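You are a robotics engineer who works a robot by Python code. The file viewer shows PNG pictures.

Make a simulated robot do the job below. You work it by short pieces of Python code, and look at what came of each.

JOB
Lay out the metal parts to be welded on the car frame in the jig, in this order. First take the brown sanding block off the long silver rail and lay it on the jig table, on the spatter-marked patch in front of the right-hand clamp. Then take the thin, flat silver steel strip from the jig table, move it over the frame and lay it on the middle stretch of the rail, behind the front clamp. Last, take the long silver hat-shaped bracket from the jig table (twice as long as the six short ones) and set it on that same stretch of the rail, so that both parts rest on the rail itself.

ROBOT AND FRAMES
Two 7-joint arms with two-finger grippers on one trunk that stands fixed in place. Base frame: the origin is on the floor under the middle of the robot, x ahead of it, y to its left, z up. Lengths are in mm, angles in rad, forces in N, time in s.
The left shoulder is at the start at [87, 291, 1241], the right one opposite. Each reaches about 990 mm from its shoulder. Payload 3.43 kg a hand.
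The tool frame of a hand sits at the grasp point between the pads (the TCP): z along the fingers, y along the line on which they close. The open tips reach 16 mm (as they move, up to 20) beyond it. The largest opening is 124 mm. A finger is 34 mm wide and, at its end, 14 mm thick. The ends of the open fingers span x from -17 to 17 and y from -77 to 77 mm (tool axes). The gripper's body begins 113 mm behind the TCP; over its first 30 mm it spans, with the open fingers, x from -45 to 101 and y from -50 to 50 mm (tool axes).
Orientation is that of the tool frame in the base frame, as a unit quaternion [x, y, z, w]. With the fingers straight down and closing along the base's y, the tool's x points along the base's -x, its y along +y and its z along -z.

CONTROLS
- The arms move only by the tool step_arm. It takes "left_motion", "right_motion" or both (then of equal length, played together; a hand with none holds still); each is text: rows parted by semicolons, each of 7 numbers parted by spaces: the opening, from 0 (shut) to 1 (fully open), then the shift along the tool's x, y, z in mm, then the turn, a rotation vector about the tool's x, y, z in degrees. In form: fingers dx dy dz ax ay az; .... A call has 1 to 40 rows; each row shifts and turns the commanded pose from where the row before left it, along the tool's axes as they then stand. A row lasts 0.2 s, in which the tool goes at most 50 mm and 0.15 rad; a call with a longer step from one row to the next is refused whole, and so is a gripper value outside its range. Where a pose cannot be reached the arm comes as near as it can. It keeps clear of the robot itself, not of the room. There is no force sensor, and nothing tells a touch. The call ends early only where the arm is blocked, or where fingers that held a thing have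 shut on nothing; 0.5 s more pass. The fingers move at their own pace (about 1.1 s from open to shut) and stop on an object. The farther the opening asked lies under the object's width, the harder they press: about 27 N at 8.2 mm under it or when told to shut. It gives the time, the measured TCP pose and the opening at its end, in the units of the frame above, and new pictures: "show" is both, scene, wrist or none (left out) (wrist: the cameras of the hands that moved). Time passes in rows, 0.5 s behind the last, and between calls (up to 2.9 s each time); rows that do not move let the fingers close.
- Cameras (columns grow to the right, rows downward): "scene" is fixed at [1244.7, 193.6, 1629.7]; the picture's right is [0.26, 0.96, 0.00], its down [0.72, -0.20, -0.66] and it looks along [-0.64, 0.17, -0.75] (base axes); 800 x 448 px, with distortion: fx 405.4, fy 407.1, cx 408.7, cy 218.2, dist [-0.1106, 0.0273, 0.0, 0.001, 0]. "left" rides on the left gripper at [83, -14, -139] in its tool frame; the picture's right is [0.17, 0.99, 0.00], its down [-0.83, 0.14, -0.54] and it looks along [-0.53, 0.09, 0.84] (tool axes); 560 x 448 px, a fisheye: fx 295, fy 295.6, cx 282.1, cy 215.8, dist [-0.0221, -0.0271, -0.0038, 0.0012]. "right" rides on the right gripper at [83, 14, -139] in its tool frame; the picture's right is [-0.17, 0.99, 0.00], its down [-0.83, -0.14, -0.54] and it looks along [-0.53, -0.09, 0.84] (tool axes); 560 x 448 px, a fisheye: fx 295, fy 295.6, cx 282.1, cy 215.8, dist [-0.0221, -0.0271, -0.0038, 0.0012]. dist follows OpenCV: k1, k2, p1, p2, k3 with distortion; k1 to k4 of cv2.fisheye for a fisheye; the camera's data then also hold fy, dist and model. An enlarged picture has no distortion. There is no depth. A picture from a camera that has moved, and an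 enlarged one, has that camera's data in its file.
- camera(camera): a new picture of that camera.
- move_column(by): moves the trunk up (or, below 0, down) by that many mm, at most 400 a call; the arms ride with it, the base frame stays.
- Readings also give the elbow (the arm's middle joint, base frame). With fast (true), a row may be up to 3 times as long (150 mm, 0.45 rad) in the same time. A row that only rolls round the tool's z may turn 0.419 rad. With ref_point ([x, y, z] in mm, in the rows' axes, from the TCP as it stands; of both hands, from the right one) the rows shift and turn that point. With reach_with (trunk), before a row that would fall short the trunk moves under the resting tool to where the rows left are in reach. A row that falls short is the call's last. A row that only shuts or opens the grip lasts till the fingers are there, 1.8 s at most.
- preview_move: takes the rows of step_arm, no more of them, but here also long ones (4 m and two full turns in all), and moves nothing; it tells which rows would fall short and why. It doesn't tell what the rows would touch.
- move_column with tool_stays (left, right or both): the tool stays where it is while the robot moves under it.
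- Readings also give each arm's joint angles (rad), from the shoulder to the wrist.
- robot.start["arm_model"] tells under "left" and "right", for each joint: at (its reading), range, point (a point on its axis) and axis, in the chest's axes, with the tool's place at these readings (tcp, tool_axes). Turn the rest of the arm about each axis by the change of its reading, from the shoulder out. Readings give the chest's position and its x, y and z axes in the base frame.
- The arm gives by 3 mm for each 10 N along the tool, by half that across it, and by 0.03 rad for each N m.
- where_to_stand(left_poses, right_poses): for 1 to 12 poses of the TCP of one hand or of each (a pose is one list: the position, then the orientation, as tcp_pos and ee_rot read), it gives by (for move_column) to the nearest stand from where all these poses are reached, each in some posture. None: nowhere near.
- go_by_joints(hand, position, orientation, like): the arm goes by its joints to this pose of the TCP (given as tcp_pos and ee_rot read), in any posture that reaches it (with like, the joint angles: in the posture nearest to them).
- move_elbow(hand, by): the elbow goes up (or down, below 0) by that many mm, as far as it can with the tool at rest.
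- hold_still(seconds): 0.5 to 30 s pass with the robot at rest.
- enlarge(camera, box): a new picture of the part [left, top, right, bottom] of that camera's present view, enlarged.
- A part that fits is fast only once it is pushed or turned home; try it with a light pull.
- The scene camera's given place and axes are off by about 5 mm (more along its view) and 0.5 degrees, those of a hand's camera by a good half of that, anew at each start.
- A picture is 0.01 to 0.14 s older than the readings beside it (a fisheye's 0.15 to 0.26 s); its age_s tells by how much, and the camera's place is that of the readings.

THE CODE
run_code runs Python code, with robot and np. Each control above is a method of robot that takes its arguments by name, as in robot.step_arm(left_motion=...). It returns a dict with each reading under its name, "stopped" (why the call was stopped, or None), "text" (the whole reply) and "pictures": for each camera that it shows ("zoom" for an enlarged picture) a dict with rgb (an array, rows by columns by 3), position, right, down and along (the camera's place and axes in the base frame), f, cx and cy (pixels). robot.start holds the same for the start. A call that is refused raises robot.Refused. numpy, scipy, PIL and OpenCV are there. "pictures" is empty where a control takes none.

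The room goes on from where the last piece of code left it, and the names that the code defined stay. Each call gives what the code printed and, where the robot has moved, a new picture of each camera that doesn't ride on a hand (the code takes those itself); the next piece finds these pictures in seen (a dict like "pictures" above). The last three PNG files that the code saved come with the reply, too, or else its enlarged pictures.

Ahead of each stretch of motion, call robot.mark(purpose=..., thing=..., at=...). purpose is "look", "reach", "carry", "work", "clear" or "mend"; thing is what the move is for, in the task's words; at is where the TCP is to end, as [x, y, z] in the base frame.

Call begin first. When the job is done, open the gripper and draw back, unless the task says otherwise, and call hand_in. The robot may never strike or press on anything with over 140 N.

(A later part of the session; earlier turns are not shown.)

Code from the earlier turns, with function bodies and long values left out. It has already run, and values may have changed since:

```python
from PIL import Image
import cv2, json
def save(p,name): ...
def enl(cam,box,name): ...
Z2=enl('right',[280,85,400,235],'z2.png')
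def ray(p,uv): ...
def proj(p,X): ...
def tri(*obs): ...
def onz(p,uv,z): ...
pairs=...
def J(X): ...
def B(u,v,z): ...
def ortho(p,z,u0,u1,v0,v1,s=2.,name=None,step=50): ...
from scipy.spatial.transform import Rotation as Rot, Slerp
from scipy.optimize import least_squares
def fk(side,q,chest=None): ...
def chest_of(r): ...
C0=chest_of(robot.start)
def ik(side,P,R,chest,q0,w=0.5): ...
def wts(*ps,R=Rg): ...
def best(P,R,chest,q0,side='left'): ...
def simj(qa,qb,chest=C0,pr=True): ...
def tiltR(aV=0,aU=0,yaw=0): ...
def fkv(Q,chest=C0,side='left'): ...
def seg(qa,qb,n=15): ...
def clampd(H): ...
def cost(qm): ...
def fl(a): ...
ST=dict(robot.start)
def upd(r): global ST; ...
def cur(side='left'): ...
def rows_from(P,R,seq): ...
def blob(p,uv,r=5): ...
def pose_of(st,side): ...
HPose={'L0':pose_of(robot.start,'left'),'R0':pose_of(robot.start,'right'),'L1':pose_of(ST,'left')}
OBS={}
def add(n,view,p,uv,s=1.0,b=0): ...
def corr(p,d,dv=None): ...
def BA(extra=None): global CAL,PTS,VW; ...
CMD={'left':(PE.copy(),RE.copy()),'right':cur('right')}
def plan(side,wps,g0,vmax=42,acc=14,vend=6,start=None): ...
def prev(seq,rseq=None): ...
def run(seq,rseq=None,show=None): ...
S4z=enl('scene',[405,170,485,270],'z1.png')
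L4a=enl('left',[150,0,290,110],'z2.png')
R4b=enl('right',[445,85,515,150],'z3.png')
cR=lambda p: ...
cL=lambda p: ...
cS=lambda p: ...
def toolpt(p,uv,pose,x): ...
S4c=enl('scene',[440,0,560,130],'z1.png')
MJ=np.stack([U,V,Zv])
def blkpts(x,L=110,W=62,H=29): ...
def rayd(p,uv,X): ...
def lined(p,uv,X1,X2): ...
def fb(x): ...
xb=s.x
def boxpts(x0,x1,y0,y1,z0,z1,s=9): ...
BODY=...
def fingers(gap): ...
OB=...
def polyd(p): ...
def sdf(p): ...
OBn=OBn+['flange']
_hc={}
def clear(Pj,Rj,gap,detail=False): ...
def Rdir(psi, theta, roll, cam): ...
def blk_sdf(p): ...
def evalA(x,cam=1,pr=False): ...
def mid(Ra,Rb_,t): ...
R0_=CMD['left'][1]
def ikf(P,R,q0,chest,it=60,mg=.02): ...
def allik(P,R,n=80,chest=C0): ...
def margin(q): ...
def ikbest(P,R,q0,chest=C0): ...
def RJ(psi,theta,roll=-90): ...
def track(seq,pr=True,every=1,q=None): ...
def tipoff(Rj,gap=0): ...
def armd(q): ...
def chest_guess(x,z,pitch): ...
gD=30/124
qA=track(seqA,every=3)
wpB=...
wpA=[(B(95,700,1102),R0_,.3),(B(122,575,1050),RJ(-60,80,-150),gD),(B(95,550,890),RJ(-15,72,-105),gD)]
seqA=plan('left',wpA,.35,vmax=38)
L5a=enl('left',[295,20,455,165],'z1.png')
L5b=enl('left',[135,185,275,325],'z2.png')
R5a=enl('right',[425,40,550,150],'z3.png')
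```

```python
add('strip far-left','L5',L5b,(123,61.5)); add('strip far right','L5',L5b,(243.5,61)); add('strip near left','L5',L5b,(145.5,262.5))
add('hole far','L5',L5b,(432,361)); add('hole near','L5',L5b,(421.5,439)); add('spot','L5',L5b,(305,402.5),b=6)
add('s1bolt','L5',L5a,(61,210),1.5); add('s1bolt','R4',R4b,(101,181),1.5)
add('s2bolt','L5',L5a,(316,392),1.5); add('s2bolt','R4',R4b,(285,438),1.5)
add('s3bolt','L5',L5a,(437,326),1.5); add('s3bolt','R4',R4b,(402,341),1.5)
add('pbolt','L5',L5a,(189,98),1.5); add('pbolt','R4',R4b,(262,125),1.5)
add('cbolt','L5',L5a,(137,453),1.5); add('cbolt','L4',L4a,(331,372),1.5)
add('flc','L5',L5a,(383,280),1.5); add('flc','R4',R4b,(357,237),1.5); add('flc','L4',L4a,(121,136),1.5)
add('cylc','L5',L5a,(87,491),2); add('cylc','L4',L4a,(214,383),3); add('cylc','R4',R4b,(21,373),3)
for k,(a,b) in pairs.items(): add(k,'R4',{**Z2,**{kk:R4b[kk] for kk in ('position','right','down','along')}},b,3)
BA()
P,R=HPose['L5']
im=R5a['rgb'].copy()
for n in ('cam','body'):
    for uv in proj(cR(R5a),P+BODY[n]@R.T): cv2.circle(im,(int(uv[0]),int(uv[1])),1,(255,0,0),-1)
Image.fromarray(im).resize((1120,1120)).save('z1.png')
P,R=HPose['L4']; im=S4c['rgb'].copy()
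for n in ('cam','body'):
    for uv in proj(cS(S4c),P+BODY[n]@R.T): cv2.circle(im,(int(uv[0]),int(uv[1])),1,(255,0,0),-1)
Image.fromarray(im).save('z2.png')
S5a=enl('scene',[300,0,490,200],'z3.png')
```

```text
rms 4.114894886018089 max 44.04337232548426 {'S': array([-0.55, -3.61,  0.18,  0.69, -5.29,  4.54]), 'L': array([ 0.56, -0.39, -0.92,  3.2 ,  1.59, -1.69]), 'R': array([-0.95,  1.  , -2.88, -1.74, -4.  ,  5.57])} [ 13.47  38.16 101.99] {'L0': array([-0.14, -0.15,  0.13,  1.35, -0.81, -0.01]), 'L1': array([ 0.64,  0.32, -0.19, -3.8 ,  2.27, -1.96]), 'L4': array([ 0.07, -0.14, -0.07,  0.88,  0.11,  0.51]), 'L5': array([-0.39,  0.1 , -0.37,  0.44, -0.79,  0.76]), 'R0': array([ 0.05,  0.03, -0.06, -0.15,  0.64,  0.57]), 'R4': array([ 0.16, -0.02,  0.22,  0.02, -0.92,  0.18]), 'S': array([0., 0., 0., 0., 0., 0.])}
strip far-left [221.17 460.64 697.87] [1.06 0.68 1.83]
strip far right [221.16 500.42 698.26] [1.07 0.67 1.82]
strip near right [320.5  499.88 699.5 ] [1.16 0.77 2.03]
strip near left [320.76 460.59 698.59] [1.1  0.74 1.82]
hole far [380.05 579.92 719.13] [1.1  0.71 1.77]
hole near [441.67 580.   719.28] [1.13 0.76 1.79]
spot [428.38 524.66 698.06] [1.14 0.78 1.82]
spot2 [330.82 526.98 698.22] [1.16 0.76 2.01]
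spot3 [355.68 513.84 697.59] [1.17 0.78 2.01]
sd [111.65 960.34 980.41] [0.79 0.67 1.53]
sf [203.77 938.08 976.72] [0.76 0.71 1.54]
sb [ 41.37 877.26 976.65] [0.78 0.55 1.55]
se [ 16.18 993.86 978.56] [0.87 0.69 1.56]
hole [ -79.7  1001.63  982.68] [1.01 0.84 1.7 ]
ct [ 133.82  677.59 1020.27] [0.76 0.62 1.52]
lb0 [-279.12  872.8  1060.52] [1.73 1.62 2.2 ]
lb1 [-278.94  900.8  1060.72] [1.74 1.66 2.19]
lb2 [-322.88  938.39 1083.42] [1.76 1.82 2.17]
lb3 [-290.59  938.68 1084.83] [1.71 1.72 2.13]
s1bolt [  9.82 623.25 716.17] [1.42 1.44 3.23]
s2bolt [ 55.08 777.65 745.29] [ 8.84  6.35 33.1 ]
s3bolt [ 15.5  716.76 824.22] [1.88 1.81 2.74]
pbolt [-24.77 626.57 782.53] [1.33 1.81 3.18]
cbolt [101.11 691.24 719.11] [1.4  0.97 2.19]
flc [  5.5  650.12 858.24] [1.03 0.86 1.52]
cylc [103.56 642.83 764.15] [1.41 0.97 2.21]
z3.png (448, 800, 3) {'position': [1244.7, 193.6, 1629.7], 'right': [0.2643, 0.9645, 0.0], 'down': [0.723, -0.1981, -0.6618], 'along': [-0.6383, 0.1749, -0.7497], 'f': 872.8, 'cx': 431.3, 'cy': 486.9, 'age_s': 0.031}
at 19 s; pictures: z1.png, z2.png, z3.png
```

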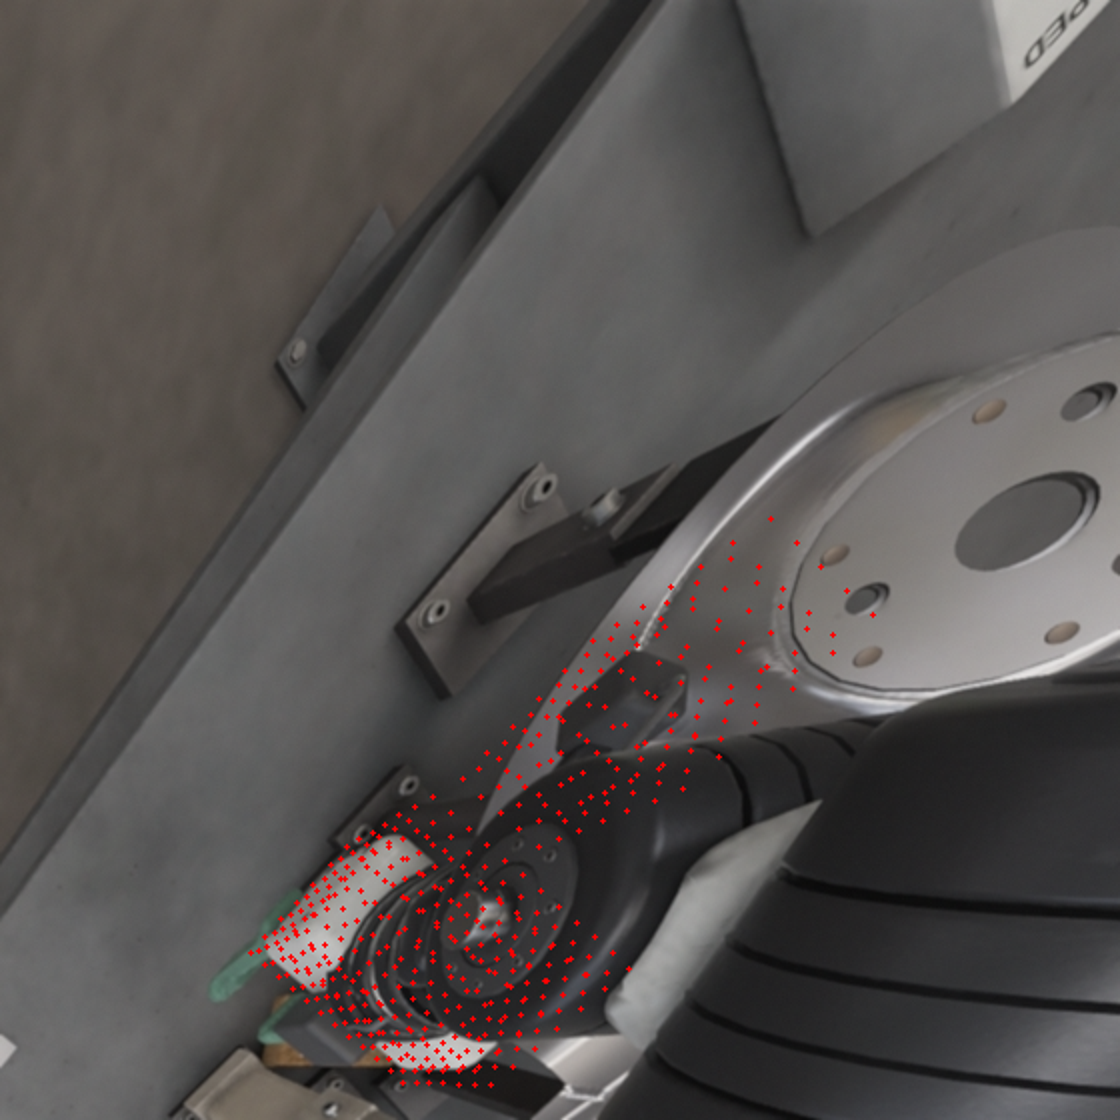

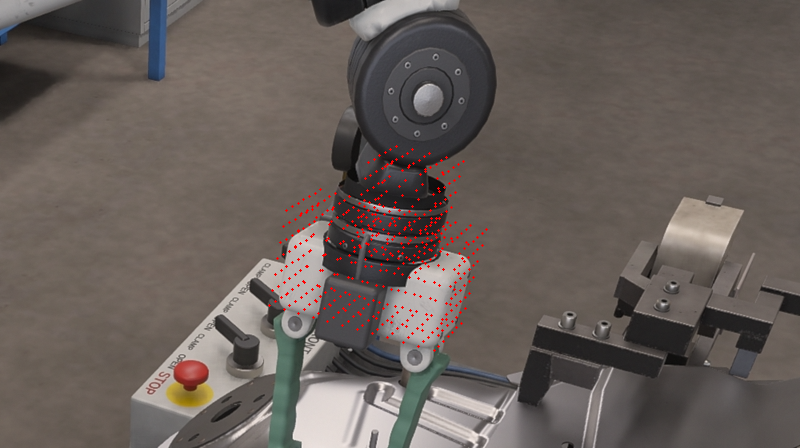

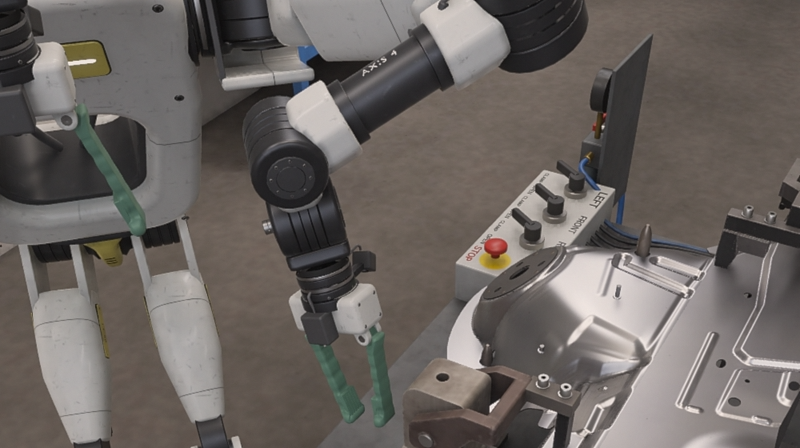

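```python
del OBS['s2bolt'],OBS['s3bolt']
add('s2bolt','L5',L5a,(316,392),1.5); add('s2bolt','R4',R4b,(177,436),2)
add('s3bolt','L5',L5a,(437,326),1.5); add('s3bolt','R4',R4b,(285,438),1.5)
BA()
cV=lambda p,v:corr(p,CAL[v[0]],VW.get(v))
def fb(x):
    c=blkpts(x,109,61,x[6]); r=[]
    for k,uv in [((-1,-1,1),(116,292)),((-1,1,1),(300,292)),((1,1,1),(261,408)),((1,-1,1),(84,408)),((-1,-1,-1),(84,291)),((1,-1,-1),(55,403))]: r+=list(rayd(cV(R4b,'R4'),uv,c(*k)))
    for k,uv in [((-1,-1,1),(287,229)),((1,-1,1),(354,363))]: r+=list(rayd(cV(L4a,'L4'),uv,c(*k)))
    for k,uv in [((-1,-1,1),(143,316)),((1,-1,1),(186,443)),((1,1,1),(398,325)),((-1,-1,-1),(123,312)),((1,-1,-1),(163,433))]: r+=list(rayd(cV(L5a,'L5'),uv,c(*k)))
    for uv in [(376,235),(426,232)]: r.append(lined(cS(S4z),uv,c(-1,-1,1),c(-1,1,1)))
    for uv in [(371,303),(424,299)]: r.append(lined(cS(S4z),uv,c(1,-1,1),c(1,1,1)))
    for uv in [(370,324),(424,320)]: r.append(lined(cS(S4z),uv,c(1,-1,-1),c(1,1,-1)))
    return np.array(r)
s=least_squares(fb,np.r_[xb[:6],28]); xb=s.x[:6]; print(s.x,np.abs(s.fun).max()); c=blkpts(xb)
for k in [(a,b,cc) for cc in (1,-1) for b in (-1,1) for a in (-1,1)]: print(k,J(c(*k)))
Rblk=Rot.from_rotvec(xb[3:]).as_matrix(); print(Rblk.T)
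for uv in [(20,235),(167,262),(118,422),(247,436),(396,376)]: print(J(onz(cV(L5a,'L5'),uv,710)))
```

```text
rms 0.47355007514451203 max 2.573308439136163 {'S': array([-0.02, -2.67,  1.37,  1.56, -5.93,  4.84]), 'L': array([ 0.74, -0.58,  0.02,  3.04, -0.14, -2.81]), 'R': array([-1.18,  0.66, -2.31, -1.83, -2.84,  6.31])} [ 13.52  38.06 101.34] {'L0': array([-0.09, -0.11,  0.05,  1.41, -0.26,  0.45]), 'L1': array([ 0.61,  0.32, -0.22, -3.86,  2.6 , -1.43]), 'L4': array([-0.03, -0.15, -0.13,  1.26, -0.39,  0.2 ]), 'L5': array([-0.2 ,  0.03, -0.06,  0.16, -1.29, -0.05]), 'R0': array([ 0.05,  0.03,  0.03, -0.05,  0.02,  0.43]), 'R4': array([ 0.01,  0.01,  0.08, -0.17, -0.28,  0.49]), 'S': array([0., 0., 0., 0., 0., 0.])}
strip far-left [221.1  460.64 698.42] [1.04 0.67 1.79]
strip far right [221.07 500.31 698.74] [1.05 0.66 1.78]
strip near right [320.28 499.86 699.72] [1.14 0.76 2.  ]
strip near left [320.54 460.58 698.97] [1.08 0.73 1.79]
hole far [379.77 579.7  719.13] [1.08 0.7  1.74]
hole near [441.34 579.8  719.26] [1.11 0.74 1.76]
spot [428.05 524.51 698.22] [1.12 0.76 1.79]
spot2 [330.6  526.93 698.43] [1.14 0.75 1.97]
spot3 [355.43 513.8  697.78] [1.15 0.76 1.97]
sd [111.8  960.05 980.09] [0.79 0.65 1.48]
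sf [203.86 937.82 976.38] [0.75 0.7  1.5 ]
sb [ 41.61 877.1  976.34] [0.77 0.54 1.5 ]
se [ 16.46 993.5  978.19] [0.86 0.67 1.51]
hole [ -79.24 1001.24  982.38] [1.   0.82 1.66]
ct [ 134.02  677.62 1020.  ] [0.75 0.61 1.48]
lb0 [-278.3   872.58 1060.28] [1.7  1.58 2.16]
lb1 [-278.15  900.55 1060.44] [1.73 1.64 2.16]
lb2 [-321.97  938.11 1083.07] [1.74 1.78 2.13]
lb3 [-289.82  938.41 1084.44] [1.71 1.7  2.1 ]
s1bolt [ 10.49 621.29 720.08] [1.33 1.3  2.9 ]
pbolt [-23.43 623.79 786.86] [1.24 1.54 2.77]
cbolt [101.41 690.14 719.26] [1.38 0.94 2.17]
flc [  5.93 649.38 858.46] [1.01 0.83 1.47]
cylc [103.48 642.01 765.01] [1.39 0.95 2.18]
s2bolt [ 62.72 780.44 719.87] [2.37 2.02 3.3 ]
s3bolt [ 25.32 836.48 718.59] [2.34 2.53 3.3 ]
[ 35.39 732.73 718.83   0.02  -0.14   0.61  21.9 ] 2.8177007417800723
(-1, -1, 1) [ 40.12 669.11 730.03]
(1, -1, 1) [ 90.22 704.58 738.76]
(-1, 1, 1) [-23.15 759.06 727.61]
(1, 1, 1) [ 26.95 794.53 736.34]
(-1, -1, -1) [ 43.83 670.94 701.33]
(1, -1, -1) [ 93.92 706.41 710.05]
(-1, 1, -1) [-19.44 760.89 698.91]
(1, 1, -1) [ 30.65 796.36 707.63]
[[ 0.81  0.57  0.14]
 [-0.58  0.82 -0.02]
 [-0.13 -0.06  0.99]]
[ 21.67 610.67 710.  ]
[ 21.16 679.63 710.  ]
[ 90.11 679.93 710.  ]
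[ 90.7  758.91 710.  ]
[ 51.88 837.26 710.  ]
at 19 s; pictures: none, as the robot has not moved
```

```python
TZ=698.5
OB.update({'table':(-800,825,412,1200,640,TZ),'cbase':(90,178,679,759,0,711),'cbolt':(93,110,682,698,0,720),'cyl':(102,165,641,722,760,1022),'s1base':(-70,22,609,680,0,711),'s1bolt':(2,19,613,630,0,721),'s1post':(-40,-7,622,658,0,857)})
OBa=np.array([OB[k] for k in OBn[:-1]],float)
r=upd(robot.move_column(by=190,tool_stays='left'))
CMD['right']=cur('right')
print(J(cur()[0]-CMD['left'][0]))
```

```text
clock: 23.0
left_tcp_pos: [455.0, 321.4, 888.5]
left_ee_rot: [0.378, 0.912, 0.124, 0.096]
left_finger_gap: 30.4
left_joint angles: [1.642, 0.548, -2.349, 1.808, -0.827, -0.536, 1.993]
left_elbow: [346.8, 472.4, 1400.2]
right_tcp_pos: [413.8, 43.7, 1406.0]
right_ee_rot: [0.0, 0.999, 0.001, 0.052]
right_finger_gap: 124.0
right_joint angles: [2.665, -0.103, -1.946, 1.553, -1.094, 0.859, -3.007]
right_elbow: [235.0, -221.1, 1745.0]
trunk travel left (down, up): [-587.0, 4.0]
chest position: [-11.9, -0.5, 1443.1]
chest axes: [[0.9908, 0.0, -0.1354], [0.0, 1.0, 0.0], [0.1354, 0.0, 0.9908]]
the right hand was carried 17.0 mm aside
jig [ 94.47 549.   888.5 ]
[-0.53 -1.   -1.5 ]
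at 23 s; pictures: scene
```

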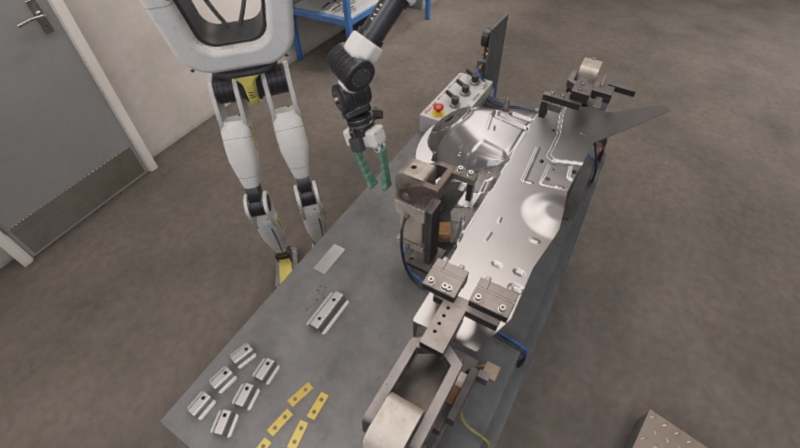

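```python
BODY['cam']=boxpts(64,106,-32,4,-168,-124); BODY['brk']=boxpts(26,90,-25,10,-185,-145); _hc.clear()
RDg=RJ(2,27,-94)
print(MJ@RDg)
wpB=[(B(66,560,820),RJ(-6,52,-95),gD),(B(56,610,792),RJ(0,33,-94),gD),(B(54,660,786),RDg,gD),(B(54,703,780),RDg,gD)]
seqB=plan('left',wpB,gD,vmax=30,acc=10)
seqC=plan('left',[(B(54,703,764),RDg,gD),(B(55,640,758),RJ(-4,27),gD),(B(58,570,758),RJ(-10,27),gD)],gD,vmax=20,start=seqB[-1][:2])
track(seqB+seqC); prev(seqB+seqC)
```

```text
[[-1.   -0.09 -0.03]
 [-0.07  0.45  0.89]
 [-0.06  0.89 -0.45]]
[ 93. 549. 884.] [ 1.63  0.53 -2.36  1.81 -0.84 -0.57  2.01] 0.0 el [ 348.  467. 1392.] w5 [  85.  486. 1193.] armclr 167 ('cbolts', 'f+1', 48.5)
[ 87. 549. 871.] [ 1.6   0.5  -2.37  1.8  -0.85 -0.64  2.04] 0.0 el [ 351.  457. 1379.] w5 [  84.  473. 1175.] armclr 162 ('cbolts', 'f+1', 51.4)
[ 80. 550. 853.] [ 1.54  0.45 -2.4   1.76 -0.87 -0.75  2.09] 0.0 el [ 354.  440. 1357.] w5 [  84.  456. 1146.] armclr 159 ('cbolts', 'f+1', 56.6)
[ 73. 554. 835.] [ 1.47  0.4  -2.42  1.71 -0.92 -0.85  2.16] 0.0 el [ 355.  421. 1333.] w5 [  86.  438. 1116.] armclr 159 ('cyl', 'f+1', 53.8)
[ 67. 559. 822.] [ 1.41  0.35 -2.42  1.65 -0.99 -0.93  2.24] 0.0 el [ 353.  404. 1308.] w5 [  88.  422. 1088.] armclr 162 ('cyl', 'f+1', 50.4)
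[ 62. 566. 812.] [ 1.34  0.31 -2.42  1.57 -1.08 -1.    2.33] 0.0 el [ 347.  388. 1284.] w5 [  92.  409. 1061.] armclr 163 ('cyl', 'f+1', 45.9)
[ 60. 577. 804.] [ 1.27  0.27 -2.4   1.47 -1.16 -1.05  2.4 ] 0.0 el [ 339.  373. 1261.] w5 [  98.  400. 1035.] armclr 158 ('cyl', 'f+1', 39.3)
[ 58. 591. 798.] [ 1.21  0.24 -2.39  1.35 -1.22 -1.09  2.45] 0.0 el [ 330.  360. 1240.] w5 [ 104.  397. 1010.] armclr 153 ('cyl', 'f+1', 32.4)
[ 56. 610. 792.] [ 1.16  0.2  -2.39  1.22 -1.23 -1.12  2.46] 0.0 el [ 321.  347. 1222.] w5 [109. 402. 986.] armclr 146 ('cyl', 'f+1', 30.6)
[ 54. 638. 788.] [ 1.12  0.17 -2.42  1.07 -1.18 -1.11  2.42] 0.0 el [ 314.  336. 1209.] w5 [111. 417. 967.] armclr 137 ('cyl', 'f-1', 29.2)
[ 54. 665. 785.] [ 1.12  0.17 -2.46  1.   -1.09 -1.07  2.35] 0.0 el [ 313.  336. 1209.] w5 [108. 438. 962.] armclr 126 ('cyl', 'f-1', 28.0)
[ 54. 684. 783.] [ 1.13  0.17 -2.51  0.96 -1.01 -1.02  2.29] 0.0 el [ 315.  338. 1211.] w5 [103. 455. 961.] armclr 115 ('flange', 'cam', 19.3)
[ 54. 697. 781.] [ 1.13  0.17 -2.53  0.93 -0.96 -0.99  2.26] 0.0 el [ 315.  339. 1211.] w5 [101. 466. 961.] armclr 108 ('flange', 'cam', 15.4)
[ 54. 703. 780.] [ 1.13  0.18 -2.54  0.91 -0.93 -0.98  2.23] 0.0 el [ 315.  340. 1211.] w5 [ 99. 471. 961.] armclr 103 ('flange', 'cam', 14.3)
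[ 54. 703. 769.] [ 1.1   0.16 -2.54  0.85 -0.89 -0.97  2.19] 0.0 el [ 308.  336. 1201.] w5 [ 97. 471. 951.] armclr 101 ('flange', 'cam', 23.1)
[ 54. 689. 760.] [ 1.08  0.16 -2.54  0.86 -0.88 -1.    2.17] 0.0 el [ 303.  332. 1195.] w5 [ 92. 458. 942.] armclr 105 ('cbolt', 'f-1', 21.4)
[ 54. 670. 759.] [ 1.08  0.15 -2.53  0.92 -0.91 -1.05  2.18] 0.0 el [ 302.  332. 1194.] w5 [ 88. 441. 940.] armclr 112 ('s1base', 'f-1', 20.5)
[ 55. 650. 758.] [ 1.07  0.15 -2.53  0.97 -0.95 -1.1   2.21] 0.0 el [ 301.  330. 1192.] w5 [ 85. 424. 937.] armclr 120 ('s1base', 'f-1', 20.2)
[ 55. 631. 758.] [ 1.06  0.15 -2.52  1.01 -1.   -1.15  2.23] 0.0 el [ 299.  328. 1190.] w5 [ 82. 406. 935.] armclr 127 ('s1bolt', 'f-1', 19.5)
[ 56. 611. 758.] [ 1.05  0.14 -2.51  1.05 -1.04 -1.21  2.26] 0.0 el [ 296.  326. 1186.] w5 [ 79. 389. 933.] armclr 134 ('s1bolt', 'f-1', 20.5)
[ 57. 591. 758.] [ 1.03  0.14 -2.49  1.08 -1.09 -1.26  2.29] 0.0 el [ 292.  325. 1182.] w5 [ 76. 372. 931.] armclr 140 ('table', 'f-1', 24.5)
[ 58. 576. 758.] [ 1.02  0.14 -2.46  1.1  -1.13 -1.3   2.31] 0.0 el [ 288.  323. 1177.] w5 [ 75. 359. 929.] armclr 144 ('table', 'f-1', 24.5)
[ 58. 570. 758.] [ 1.01  0.14 -2.45  1.11 -1.14 -1.32  2.32] 0.0 el [ 287.  323. 1175.] w5 [ 74. 354. 929.] armclr 145 ('table', 'f-1', 24.6)
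23 rows: every row is in reach
at 23 s; pictures: scene
```

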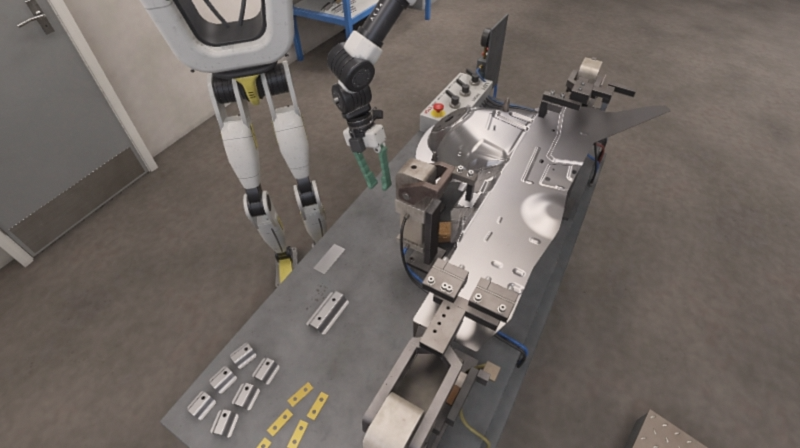

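```python
RDg=RJ(3,25,-94)
wpB=[(B(66,560,820),RJ(-6,52,-95),gD),(B(56,610,792),RJ(0,32,-94),gD),(B(54,660,784),RDg,gD),(B(54,702,777),RDg,gD)]
seqB=plan('left',wpB,gD,vmax=30,acc=9,vend=5)
print(min(clear(J(P),MJ@R,30) for P,R,g in seqB))
if prev(seqB):
    r=run(seqB)
    L6=robot.camera(camera='left')['pictures']['left']; HPose['L6']=cur(); save(L6,'l1.png')
    L6a=enl('left',[120,60,360,280],'z1.png')
    S6a=enl('scene',[330,150,490,280],'z2.png')
```

```text
22.886121908786738
15 rows: every row is in reach
clock: 26.5
left_tcp_pos: [534.7, 456.8, 776.1]
left_ee_rot: [0.275, 0.798, 0.495, 0.209]
left_finger_gap: 30.4
left_joint angles: [1.052, 0.265, -2.276, 0.885, -0.785, -1.169, 1.923]
left_elbow: [292.8, 369.9, 1190.8]
right_tcp_pos: [413.7, 44.6, 1407.3]
right_ee_rot: [0.0, 0.999, 0.0, 0.053]
right_finger_gap: 124.0
right_joint angles: [2.665, -0.103, -1.944, 1.555, -1.094, 0.857, -3.007]
right_elbow: [232.4, -220.7, 1743.6]
left joints allow a turn about the tool's z of: [5.236, -4.189]
trunk travel left (down, up): [-587.0, 4.0]
chest position: [-12.0, -0.7, 1443.8]
chest axes: [[0.9911, 0.0, -0.1333], [0.0, 1.0, 0.0], [0.1333, 0.0, 0.9911]]
jig [ 55.08 701.1  776.1 ]
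stopped None err(jig) [ 1.08 -0.9  -0.9 ] rot err deg [0.03 0.09 0.08]
z1.png (560, 560, 3) {'position': [385.5, 411.4, 816.2], 'right': [0.1003, 0.4624, 0.881], 'down': [0.3405, -0.8479, 0.4063], 'along': [0.9349, 0.2593, -0.2425], 'f': 550.0, 'cx': 392.6, 'cy': 399.4, 'age_s': 0.237}
z2.png (448, 800, 3) {'position': [1244.7, 193.6, 1629.7], 'right': [0.2643, 0.9645, 0.0], 'down': [0.723, -0.1981, -0.6618], 'along': [-0.6383, 0.1749, -0.7497], 'f': 1392.6, 'cx': 395.6, 'cy': 235.1, 'age_s': 0.024}
at 26 s; pictures: scene, l1.png, z1.png, z2.png
```

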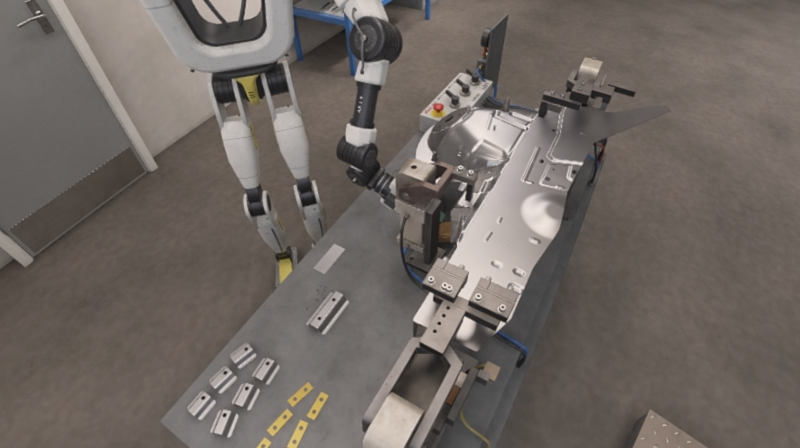

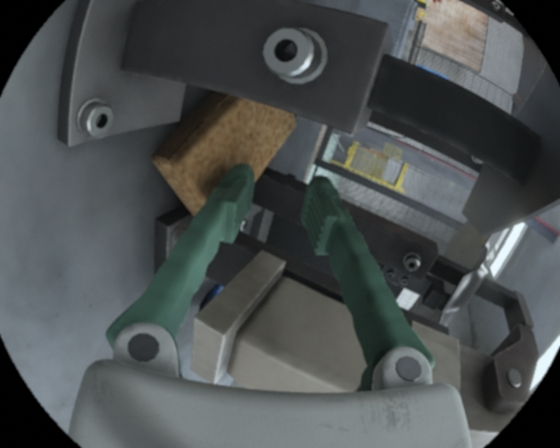

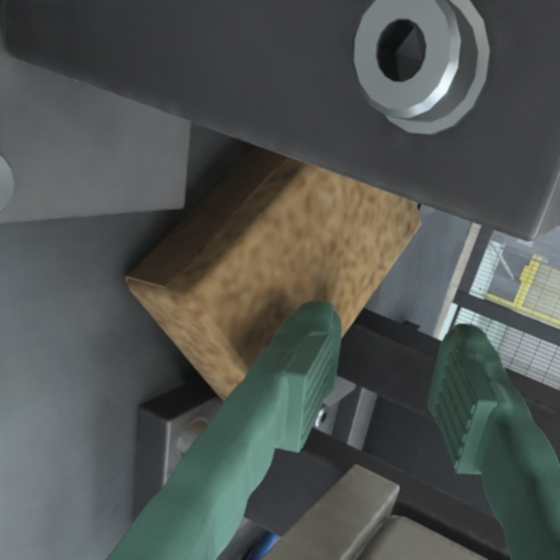

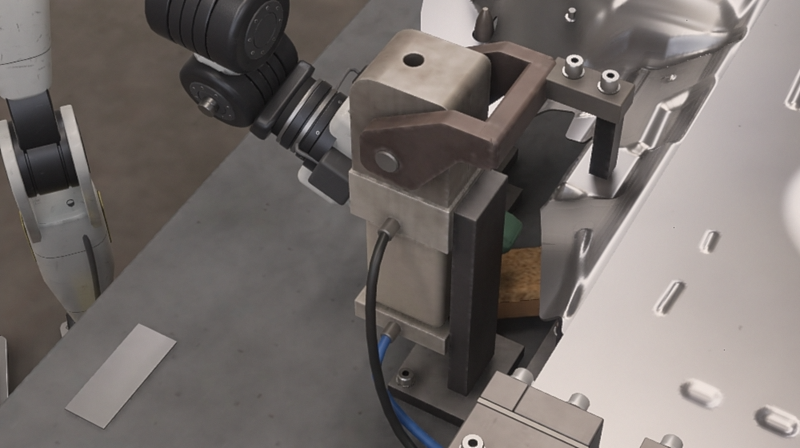

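```python
def upd(r,verbose=False):
    global ST
    ST={**ST,**{k:v for k,v in r.items() if k!='pictures'}}
    extra=[l for l in r['text'].split('\n') if not l.startswith(('clock','left_','right_','trunk','chest','left joints'))]
    print('t',r['clock'],'jig',J(ST['left_tcp_pos']),'gap',ST['left_finger_gap'],'q',np.array(ST['left_joint angles']),'chest',ST['chest position'],extra); return r
r=run([(B(54,702,772),RDg,gD),(B(54,702,768),RDg,gD),(B(54,702,765),RDg,gD),(B(54,702,763.5),RDg,gD)])
L7a=enl('left',[120,60,360,280],'z1.png')
```

```text
t 27.6 jig [ 53.6  701.59 770.2 ] gap 25.9 q [ 1.03  0.25 -2.29  0.84 -0.74 -1.15  1.9 ] chest [-15.8, -2.6, 1444.1] []
stopped None err(jig) [-0.4  -0.41  6.7 ] rot err deg [-0.27  0.14 -0.34]
z1.png (560, 560, 3) {'position': [383.9, 410.9, 811.5], 'right': [0.0918, 0.462, 0.882], 'down': [0.3391, -0.8474, 0.4085], 'along': [0.9362, 0.2616, -0.2346], 'f': 550.0, 'cx': 392.6, 'cy': 399.4, 'age_s': 0.241}
at 28 s; pictures: scene, z1.png
```

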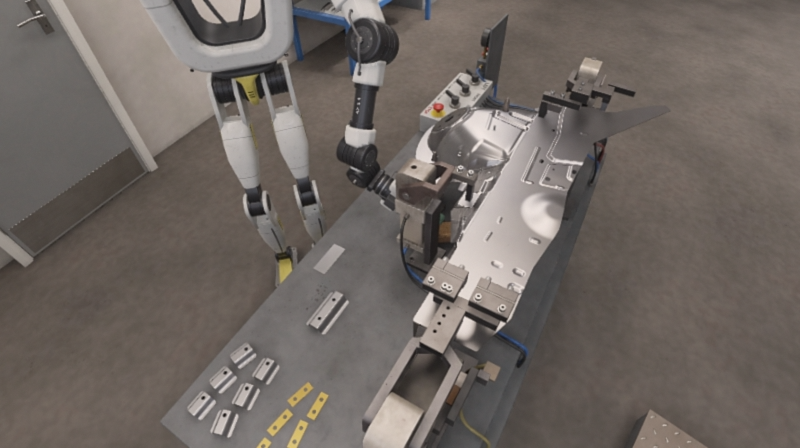

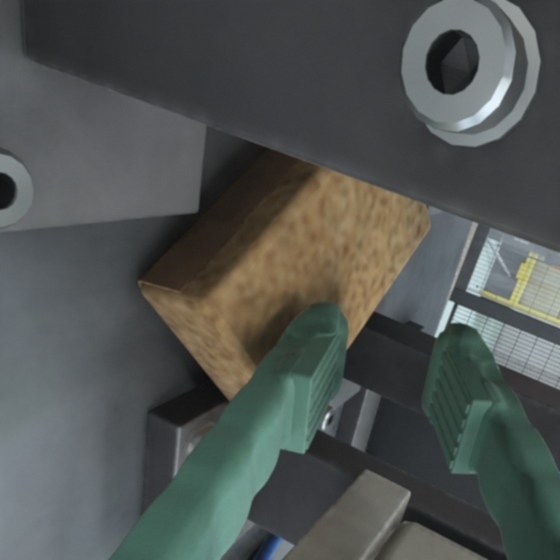

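```python
r=run([(B(54,700,767.5),RDg,gD),(B(54,695,768.3),RDg,gD),(B(54,690,768),RDg,gD),(B(54,685,767.7),RDg,gD),(B(54,680,767.4),RDg,gD)])
L7a=enl('left',[100,40,360,280],'z1.png')
```

```text
t 28.9 jig [ 53.32 683.91 771.2 ] gap 27.9 q [ 1.02  0.26 -2.24  0.89 -0.8  -1.22  1.93] chest [-13.7, -0.2, 1443.8] []
stopped None err(jig) [-0.68  3.91  3.8 ] rot err deg [-0.45  0.35 -0.33]
z1.png (560, 560, 3) {'position': [370.3, 399.4, 810.6], 'right': [0.0895, 0.4613, 0.8828], 'down': [0.3404, -0.8471, 0.4081], 'along': [0.9361, 0.264, -0.2328], 'f': 465.6, 'cx': 412.9, 'cy': 418.3, 'age_s': 0.238}
at 29 s; pictures: scene, z1.png
```

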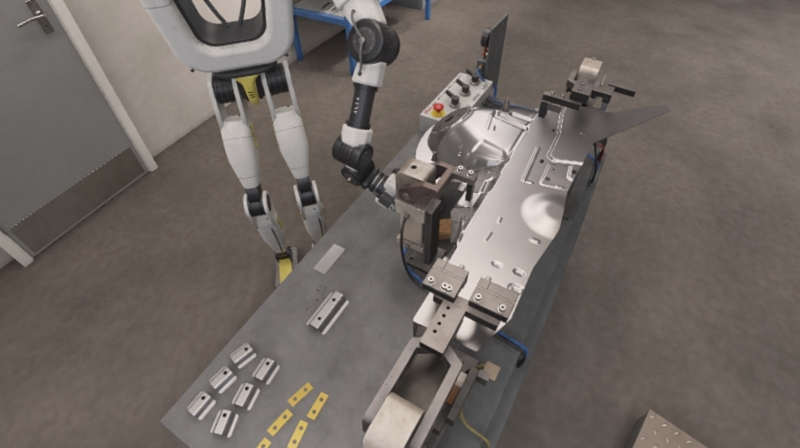

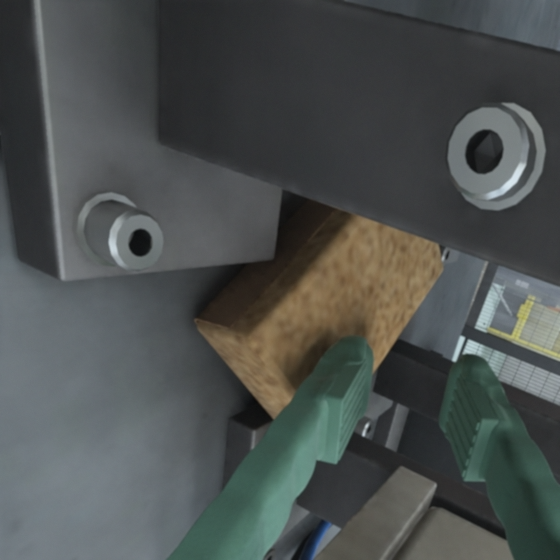

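```python
for p,pts in ((L6a,[(125,279),(173,287),(422,222),(186,208)]),(L7a,[(195,322),(238,330),(445,262),(275,260)])):
    print([J(onz(cL(p),uv,z)) for uv,z in zip(pts,(699.5,728.5,738,711))])
R7a=enl('right',[400,80,500,200],'z2.png')
S7a=enl('scene',[405,190,485,280],'z3.png')
ortho(cL(L7a),729,-40,130,620,820,4,'o1.png',step=20);
```

```text
[array([ 45.14, 676.17, 699.5 ]), array([ 33.81, 662.54, 728.5 ]), array([ 26.53, 798.89, 738.  ]), array([ 22.24, 684.78, 711.  ])]
[array([ 43.23, 657.6 , 699.5 ]), array([ 31.74, 643.59, 728.5 ]), array([ 19.21, 778.5 , 738.  ]), array([ 20.6 , 679.43, 711.  ])]
z2.png (560, 560, 3) {'position': [315.5, 57.5, 1536.8], 'right': [0.1644, 0.9862, 0.019], 'down': [0.7688, -0.1402, 0.624], 'along': [0.618, -0.0881, -0.7812], 'f': 856.2, 'cx': -363.8, 'cy': 591.3, 'age_s': 0.201}
z3.png (448, 800, 3) {'position': [1244.7, 193.6, 1629.7], 'right': [0.2643, 0.9645, 0.0], 'down': [0.723, -0.1981, -0.6618], 'along': [-0.6383, 0.1749, -0.7497], 'f': 2014.9, 'cx': 218.5, 'cy': 140.0, 'age_s': 0.024}
at 29 s; pictures: z2.png, z3.png, o1.png
```

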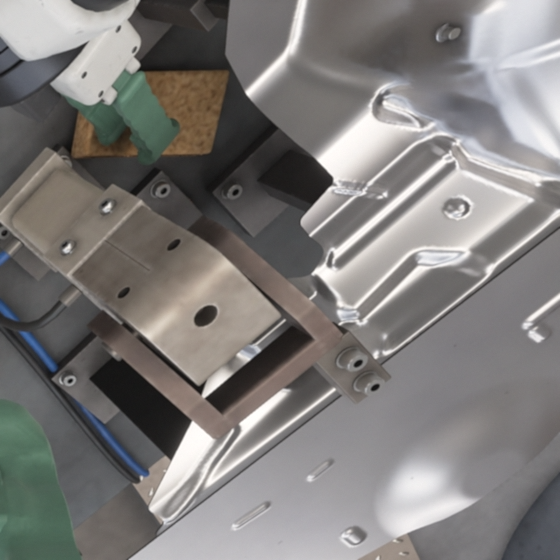

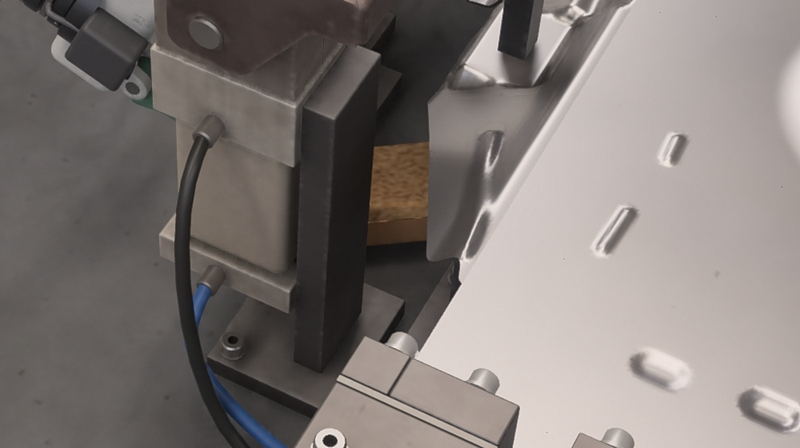

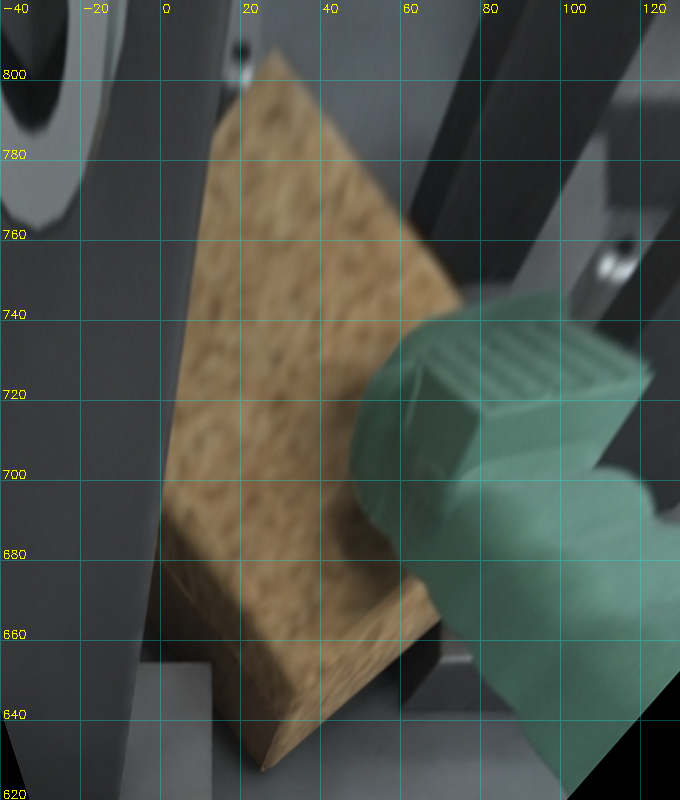

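```python
seq=plan('left',[(B(65,663,767.6),RJ(1,25,-94),gD),(B(73,640,767.6),RJ(-4,25,-94),gD)],gD,vmax=8,acc=4,vend=4)
print([clear(J(P),MJ@R,30,True)[0] for P,R,g in seq[::2]])
r=run(seq)
L7a=enl('left',[100,40,360,280],'z1.png')
R7a=enl('right',[390,70,470,160],'z2.png')
```

```text
[('cbolt', 'f-1', 23.2), ('cyl', 'f-1', 19.7), ('cyl', 'f-1', 15.3), ('cyl', 'f+1', 12.1)]
t 31.0 jig [ 72.62 639.44 767.4 ] gap 30.6 q [ 1.03  0.24 -2.3   1.02 -0.78 -1.31  1.94] chest [-12.3, 0.3, 1443.6] []
stopped None err(jig) [-0.38 -0.56 -0.2 ] rot err deg [ 0.09  0.01 -0.13]
z1.png (560, 560, 3) {'position': [349.6, 373.6, 808.5], 'right': [0.1583, 0.4459, 0.8809], 'down': [0.2313, -0.8841, 0.4059], 'along': [0.9599, 0.1395, -0.2432], 'f': 465.6, 'cx': 412.9, 'cy': 418.3, 'age_s': 0.216}
z2.png (560, 560, 3) {'position': [316.0, 58.6, 1537.9], 'right': [0.1628, 0.9865, 0.0186], 'down': [0.769, -0.1387, 0.624], 'along': [0.6182, -0.0873, -0.7812], 'f': 1181.1, 'cx': -460.6, 'cy': 793.8, 'age_s': 0.179}
at 31 s; pictures: scene, z1.png, z2.png
```

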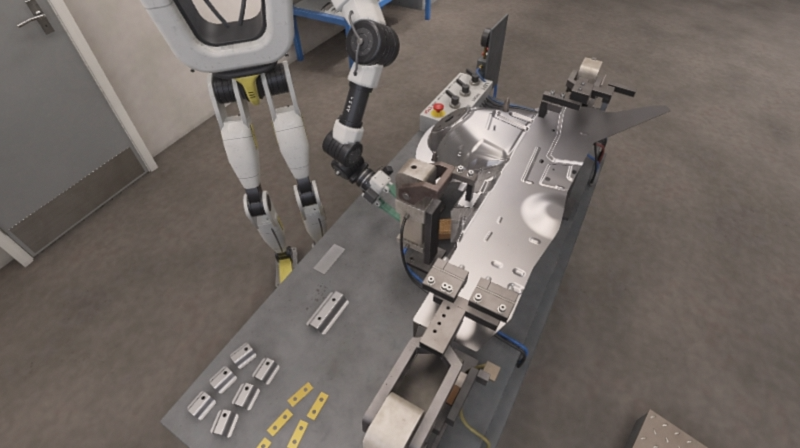

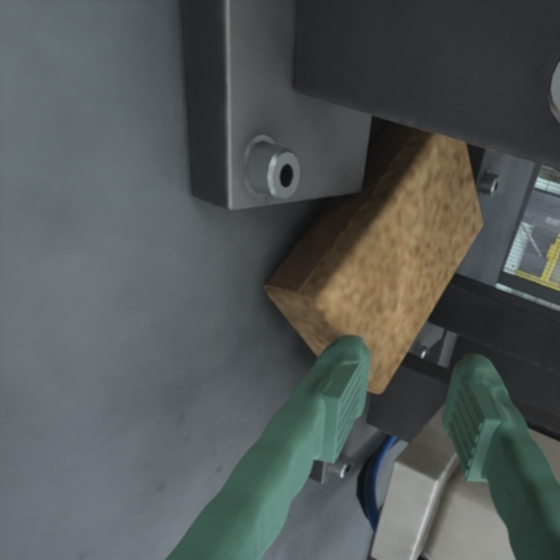

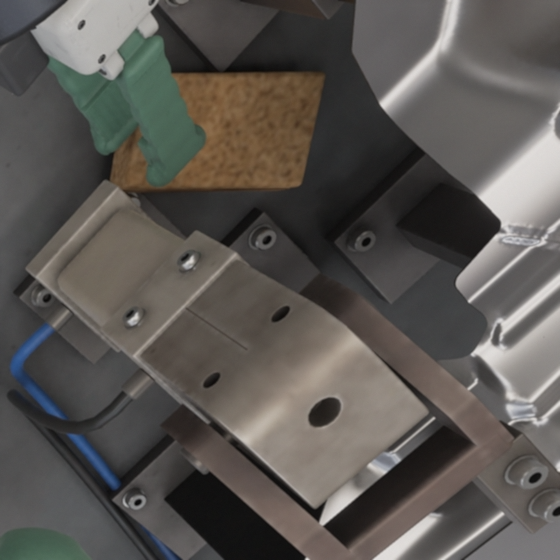

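```python
L8a=enl('left',[190,80,340,240],'z1.png')
S8a=enl('scene',[405,190,485,280],'z2.png')
def fitblk(obs,x0,H=28):
    def f(x):
        c=blkpts(x,109,61,H); return np.concatenate([rayd(p,uv,c(*k)) for p,k,uv in obs])
    s=least_squares(f,x0); c=blkpts(s.x,110,62,H); print(s.x,'res',np.abs(s.fun).max())
    for k in [(a,b,cc) for cc in (1,-1) for b in (-1,1) for a in (-1,1)]: print(k,J(c(*k)))
    return s.x
pl,pr=cL(L7a),cR(R7a)
xb=fitblk([(pl,(-1,-1,-1),(264,287)),(pl,(-1,-1,1),(313,298)),(pl,(1,-1,1),(381,395)),(pl,(1,1,1),(484,224)),(pr,(-1,1,1),(326,72)),(pr,(1,1,1),(301,187))],xb)
ortho(pr,711,-60,140,600,820,4,'o1.png',step=20);
```

```text
z1.png (560, 560, 3) {'position': [349.6, 373.6, 808.5], 'right': [0.1583, 0.4459, 0.8809], 'down': [0.2313, -0.8841, 0.4059], 'along': [0.9599, 0.1395, -0.2432], 'f': 926.1, 'cx': 343.0, 'cy': 481.2, 'age_s': 0.216}
z2.png (448, 800, 3) {'position': [1244.7, 193.6, 1629.7], 'right': [0.2643, 0.9645, 0.0], 'down': [0.723, -0.1981, -0.6618], 'along': [-0.6383, 0.1749, -0.7497], 'f': 2014.9, 'cx': 218.5, 'cy': 140.0, 'age_s': 0.036}
[ 43.33 698.71 720.96   0.06  -0.28   0.59] res 1.8681236505879184
(-1, -1, 1) [ 46.08 634.4  727.13]
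(1, -1, 1) [ 95.31 668.02 744.16]
(-1, 1, 1) [-15.37 725.6  724.68]
(1, 1, 1) [ 33.86 759.23 741.71]
(-1, -1, -1) [ 52.8  638.2  700.22]
(1, -1, -1) [102.02 671.82 717.25]
(-1, 1, -1) [ -8.65 729.4  697.76]
(1, 1, -1) [ 40.57 763.03 714.79]
at 31 s; pictures: z1.png, z2.png, o1.png
```

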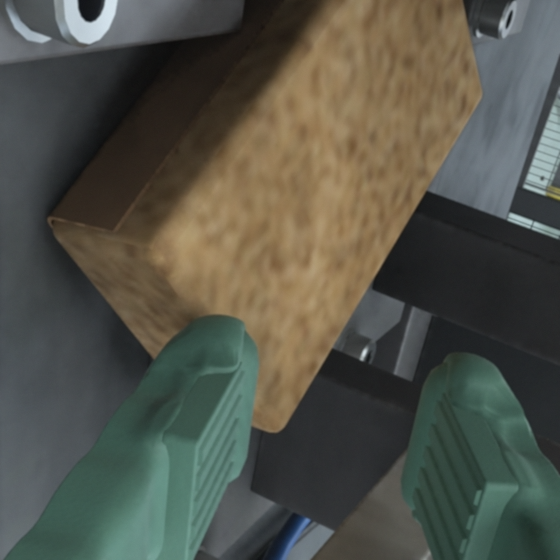

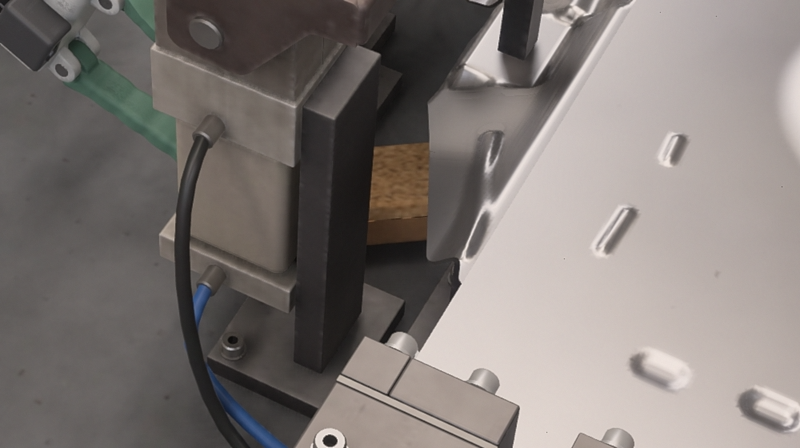

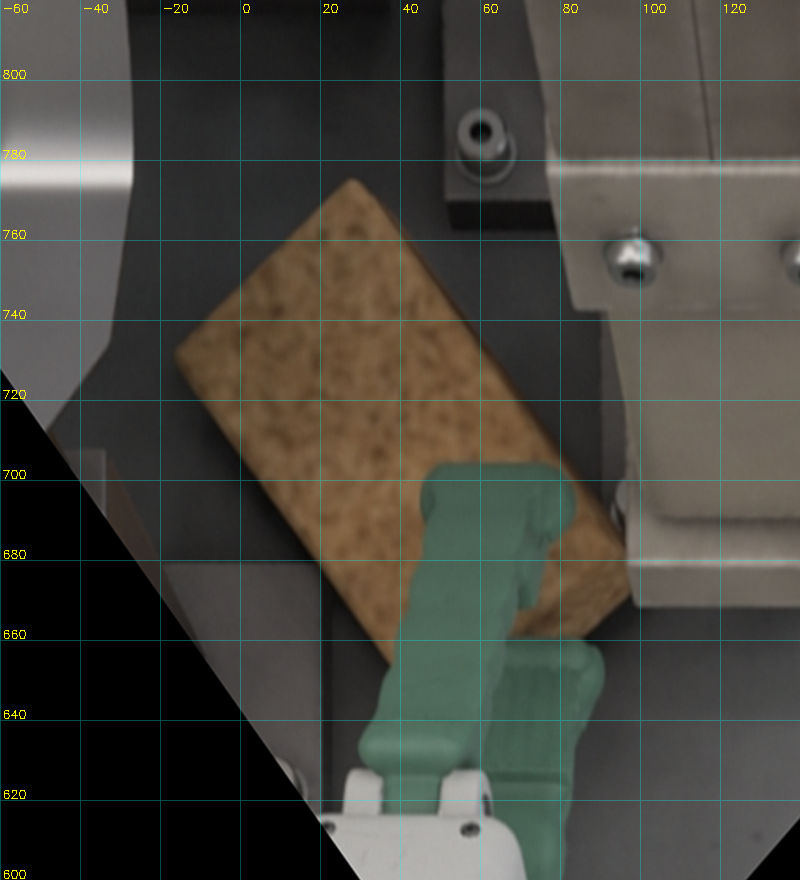

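```python
Rblk=Rot.from_rotvec(xb[3:]).as_matrix()
RD2=RJ(3,26,-116); Rj=MJ@RD2; print(Rj)
cp=xb[:3]+Rblk@np.array([-31+15,-55+36,14]); Pj=cp-Rj@np.array([16,-29,20]); print(cp,Pj,clear(Pj,Rj,30,True))
F=fingers(30)['f-1']; hb=((Pj+F@Rj.T-xb[:3])@Rblk)[:,2]-14; print(hb.min(),F[hb.argmin()])
seq=plan('left',[(B(62,640,780),RJ(0,26,-108),gD),(B(Pj[0]+2,Pj[1]-6,Pj[2]+11),RD2,gD),(B(Pj[0],Pj[1],Pj[2]+1),RD2,gD)],gD,vmax=25,acc=10,vend=3)
print([round(blk_sdf(J(P)+F@(MJ@R).T).min(),1) for P,R,g in seq],[round(clear(J(P),MJ@R,30)) for P,R,g in seq])
seq2=plan('left',[(B(Pj[0]+16,635,Pj[2]-2),RD2,gD),(B(75,590,Pj[2]-4),RD2,gD),(B(110,515,Pj[2]-6),RD2,gD)],gD,vmax=15,start=seq[-1][:2])
track(seq+seq2,every=2); prev(seq+seq2)
```

```text
[[-0.89 -0.46 -0.05]
 [-0.24  0.37  0.9 ]
 [-0.39  0.81 -0.44]]
[ 37.88 672.38 730.45] [ 39.73 669.   768.95] [('s1post', 'f+1', 14.5), ('s1base', 'f-1', 24.2), ('flange', 'f+1', 27.2), ('cyl', 'f-1', 29.5), ('s1bolt', 'f-1', 30.9), ('table', 'f-1', 31.6)]
-0.13346074423310128 [ 17. -29.  20.]
[np.float64(0.9), np.float64(3.9), np.float64(7.4), np.float64(9.6), np.float64(10.2), np.float64(9.9), np.float64(10.0), np.float64(10.2), np.float64(2.8), np.float64(0.3)] [13, 13, 15, 15, 16, 18, 22, 17, 15, 14]
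[ 72. 639. 769.] [ 1.03  0.26 -2.28  1.03 -0.79 -1.32  1.95] 0.0 el [ 290.  365. 1189.] w5 [ 81. 430. 949.] armclr 105 ('cyl', 'f+1', 12.6)
[ 68. 637. 776.] [ 1.03  0.3  -2.2   1.08 -0.8  -1.37  2.01] 0.0 el [ 288.  380. 1190.] w5 [ 79. 434. 957.] armclr 100 ('cyl', 'f-1', 14.6)
[ 62. 640. 780.] [ 1.01  0.34 -2.13  1.1  -0.78 -1.39  2.07] 0.0 el [ 283.  392. 1190.] w5 [ 77. 441. 963.] armclr 94 ('cyl', 'f-1', 15.7)
[ 50. 653. 780.] [ 1.    0.37 -2.09  1.1  -0.73 -1.39  2.13] 0.0 el [ 279.  404. 1190.] w5 [ 69. 455. 964.] armclr 82 ('cyl', 'f-1', 22.3)
[ 40. 668. 772.] [ 1.    0.37 -2.13  1.05 -0.68 -1.34  2.14] 0.0 el [ 278.  404. 1190.] w5 [ 60. 466. 957.] armclr 71 ('s1post', 'f+1', 14.8)
[ 44. 660. 769.] [ 0.99  0.35 -2.11  1.04 -0.69 -1.35  2.14] 0.0 el [ 277.  398. 1186.] w5 [ 64. 459. 954.] armclr 77 ('s1post', 'f+1', 19.3)
[ 56. 634. 767.] [ 0.96  0.33 -2.06  1.04 -0.72 -1.41  2.14] 0.0 el [ 271.  388. 1176.] w5 [ 76. 438. 951.] armclr 91 ('cyl', 'f-1', 23.1)
[ 67. 609. 766.] [ 0.92  0.3  -2.    1.05 -0.75 -1.46  2.14] 0.0 el [ 266.  377. 1167.] w5 [ 86. 416. 948.] armclr 105 ('cyl', 'f-1', 22.8)
[ 78. 583. 765.] [ 0.89  0.27 -1.95  1.05 -0.77 -1.52  2.13] 0.0 el [ 259.  365. 1158.] w5 [ 97. 395. 946.] armclr 117 ('table', 'f-1', 27.3)
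[ 90. 558. 764.] [ 0.86  0.24 -1.9   1.04 -0.78 -1.57  2.12] 0.0 el [ 252.  352. 1149.] w5 [107. 373. 943.] armclr 130 ('table', 'f-1', 26.5)
[101. 533. 763.] [ 0.83  0.2  -1.86  1.02 -0.79 -1.61  2.11] 0.0 el [ 246.  336. 1140.] w5 [118. 351. 941.] armclr 142 ('table', 'f-1', 25.9)
[110. 515. 763.] [ 0.81  0.17 -1.83  1.01 -0.8  -1.64  2.1 ] 0.0 el [ 241.  325. 1135.] w5 [126. 335. 940.] armclr 152 ('table', 'f-1', 25.6)
23 rows: every row is in reach
at 31 s; pictures: scene
```

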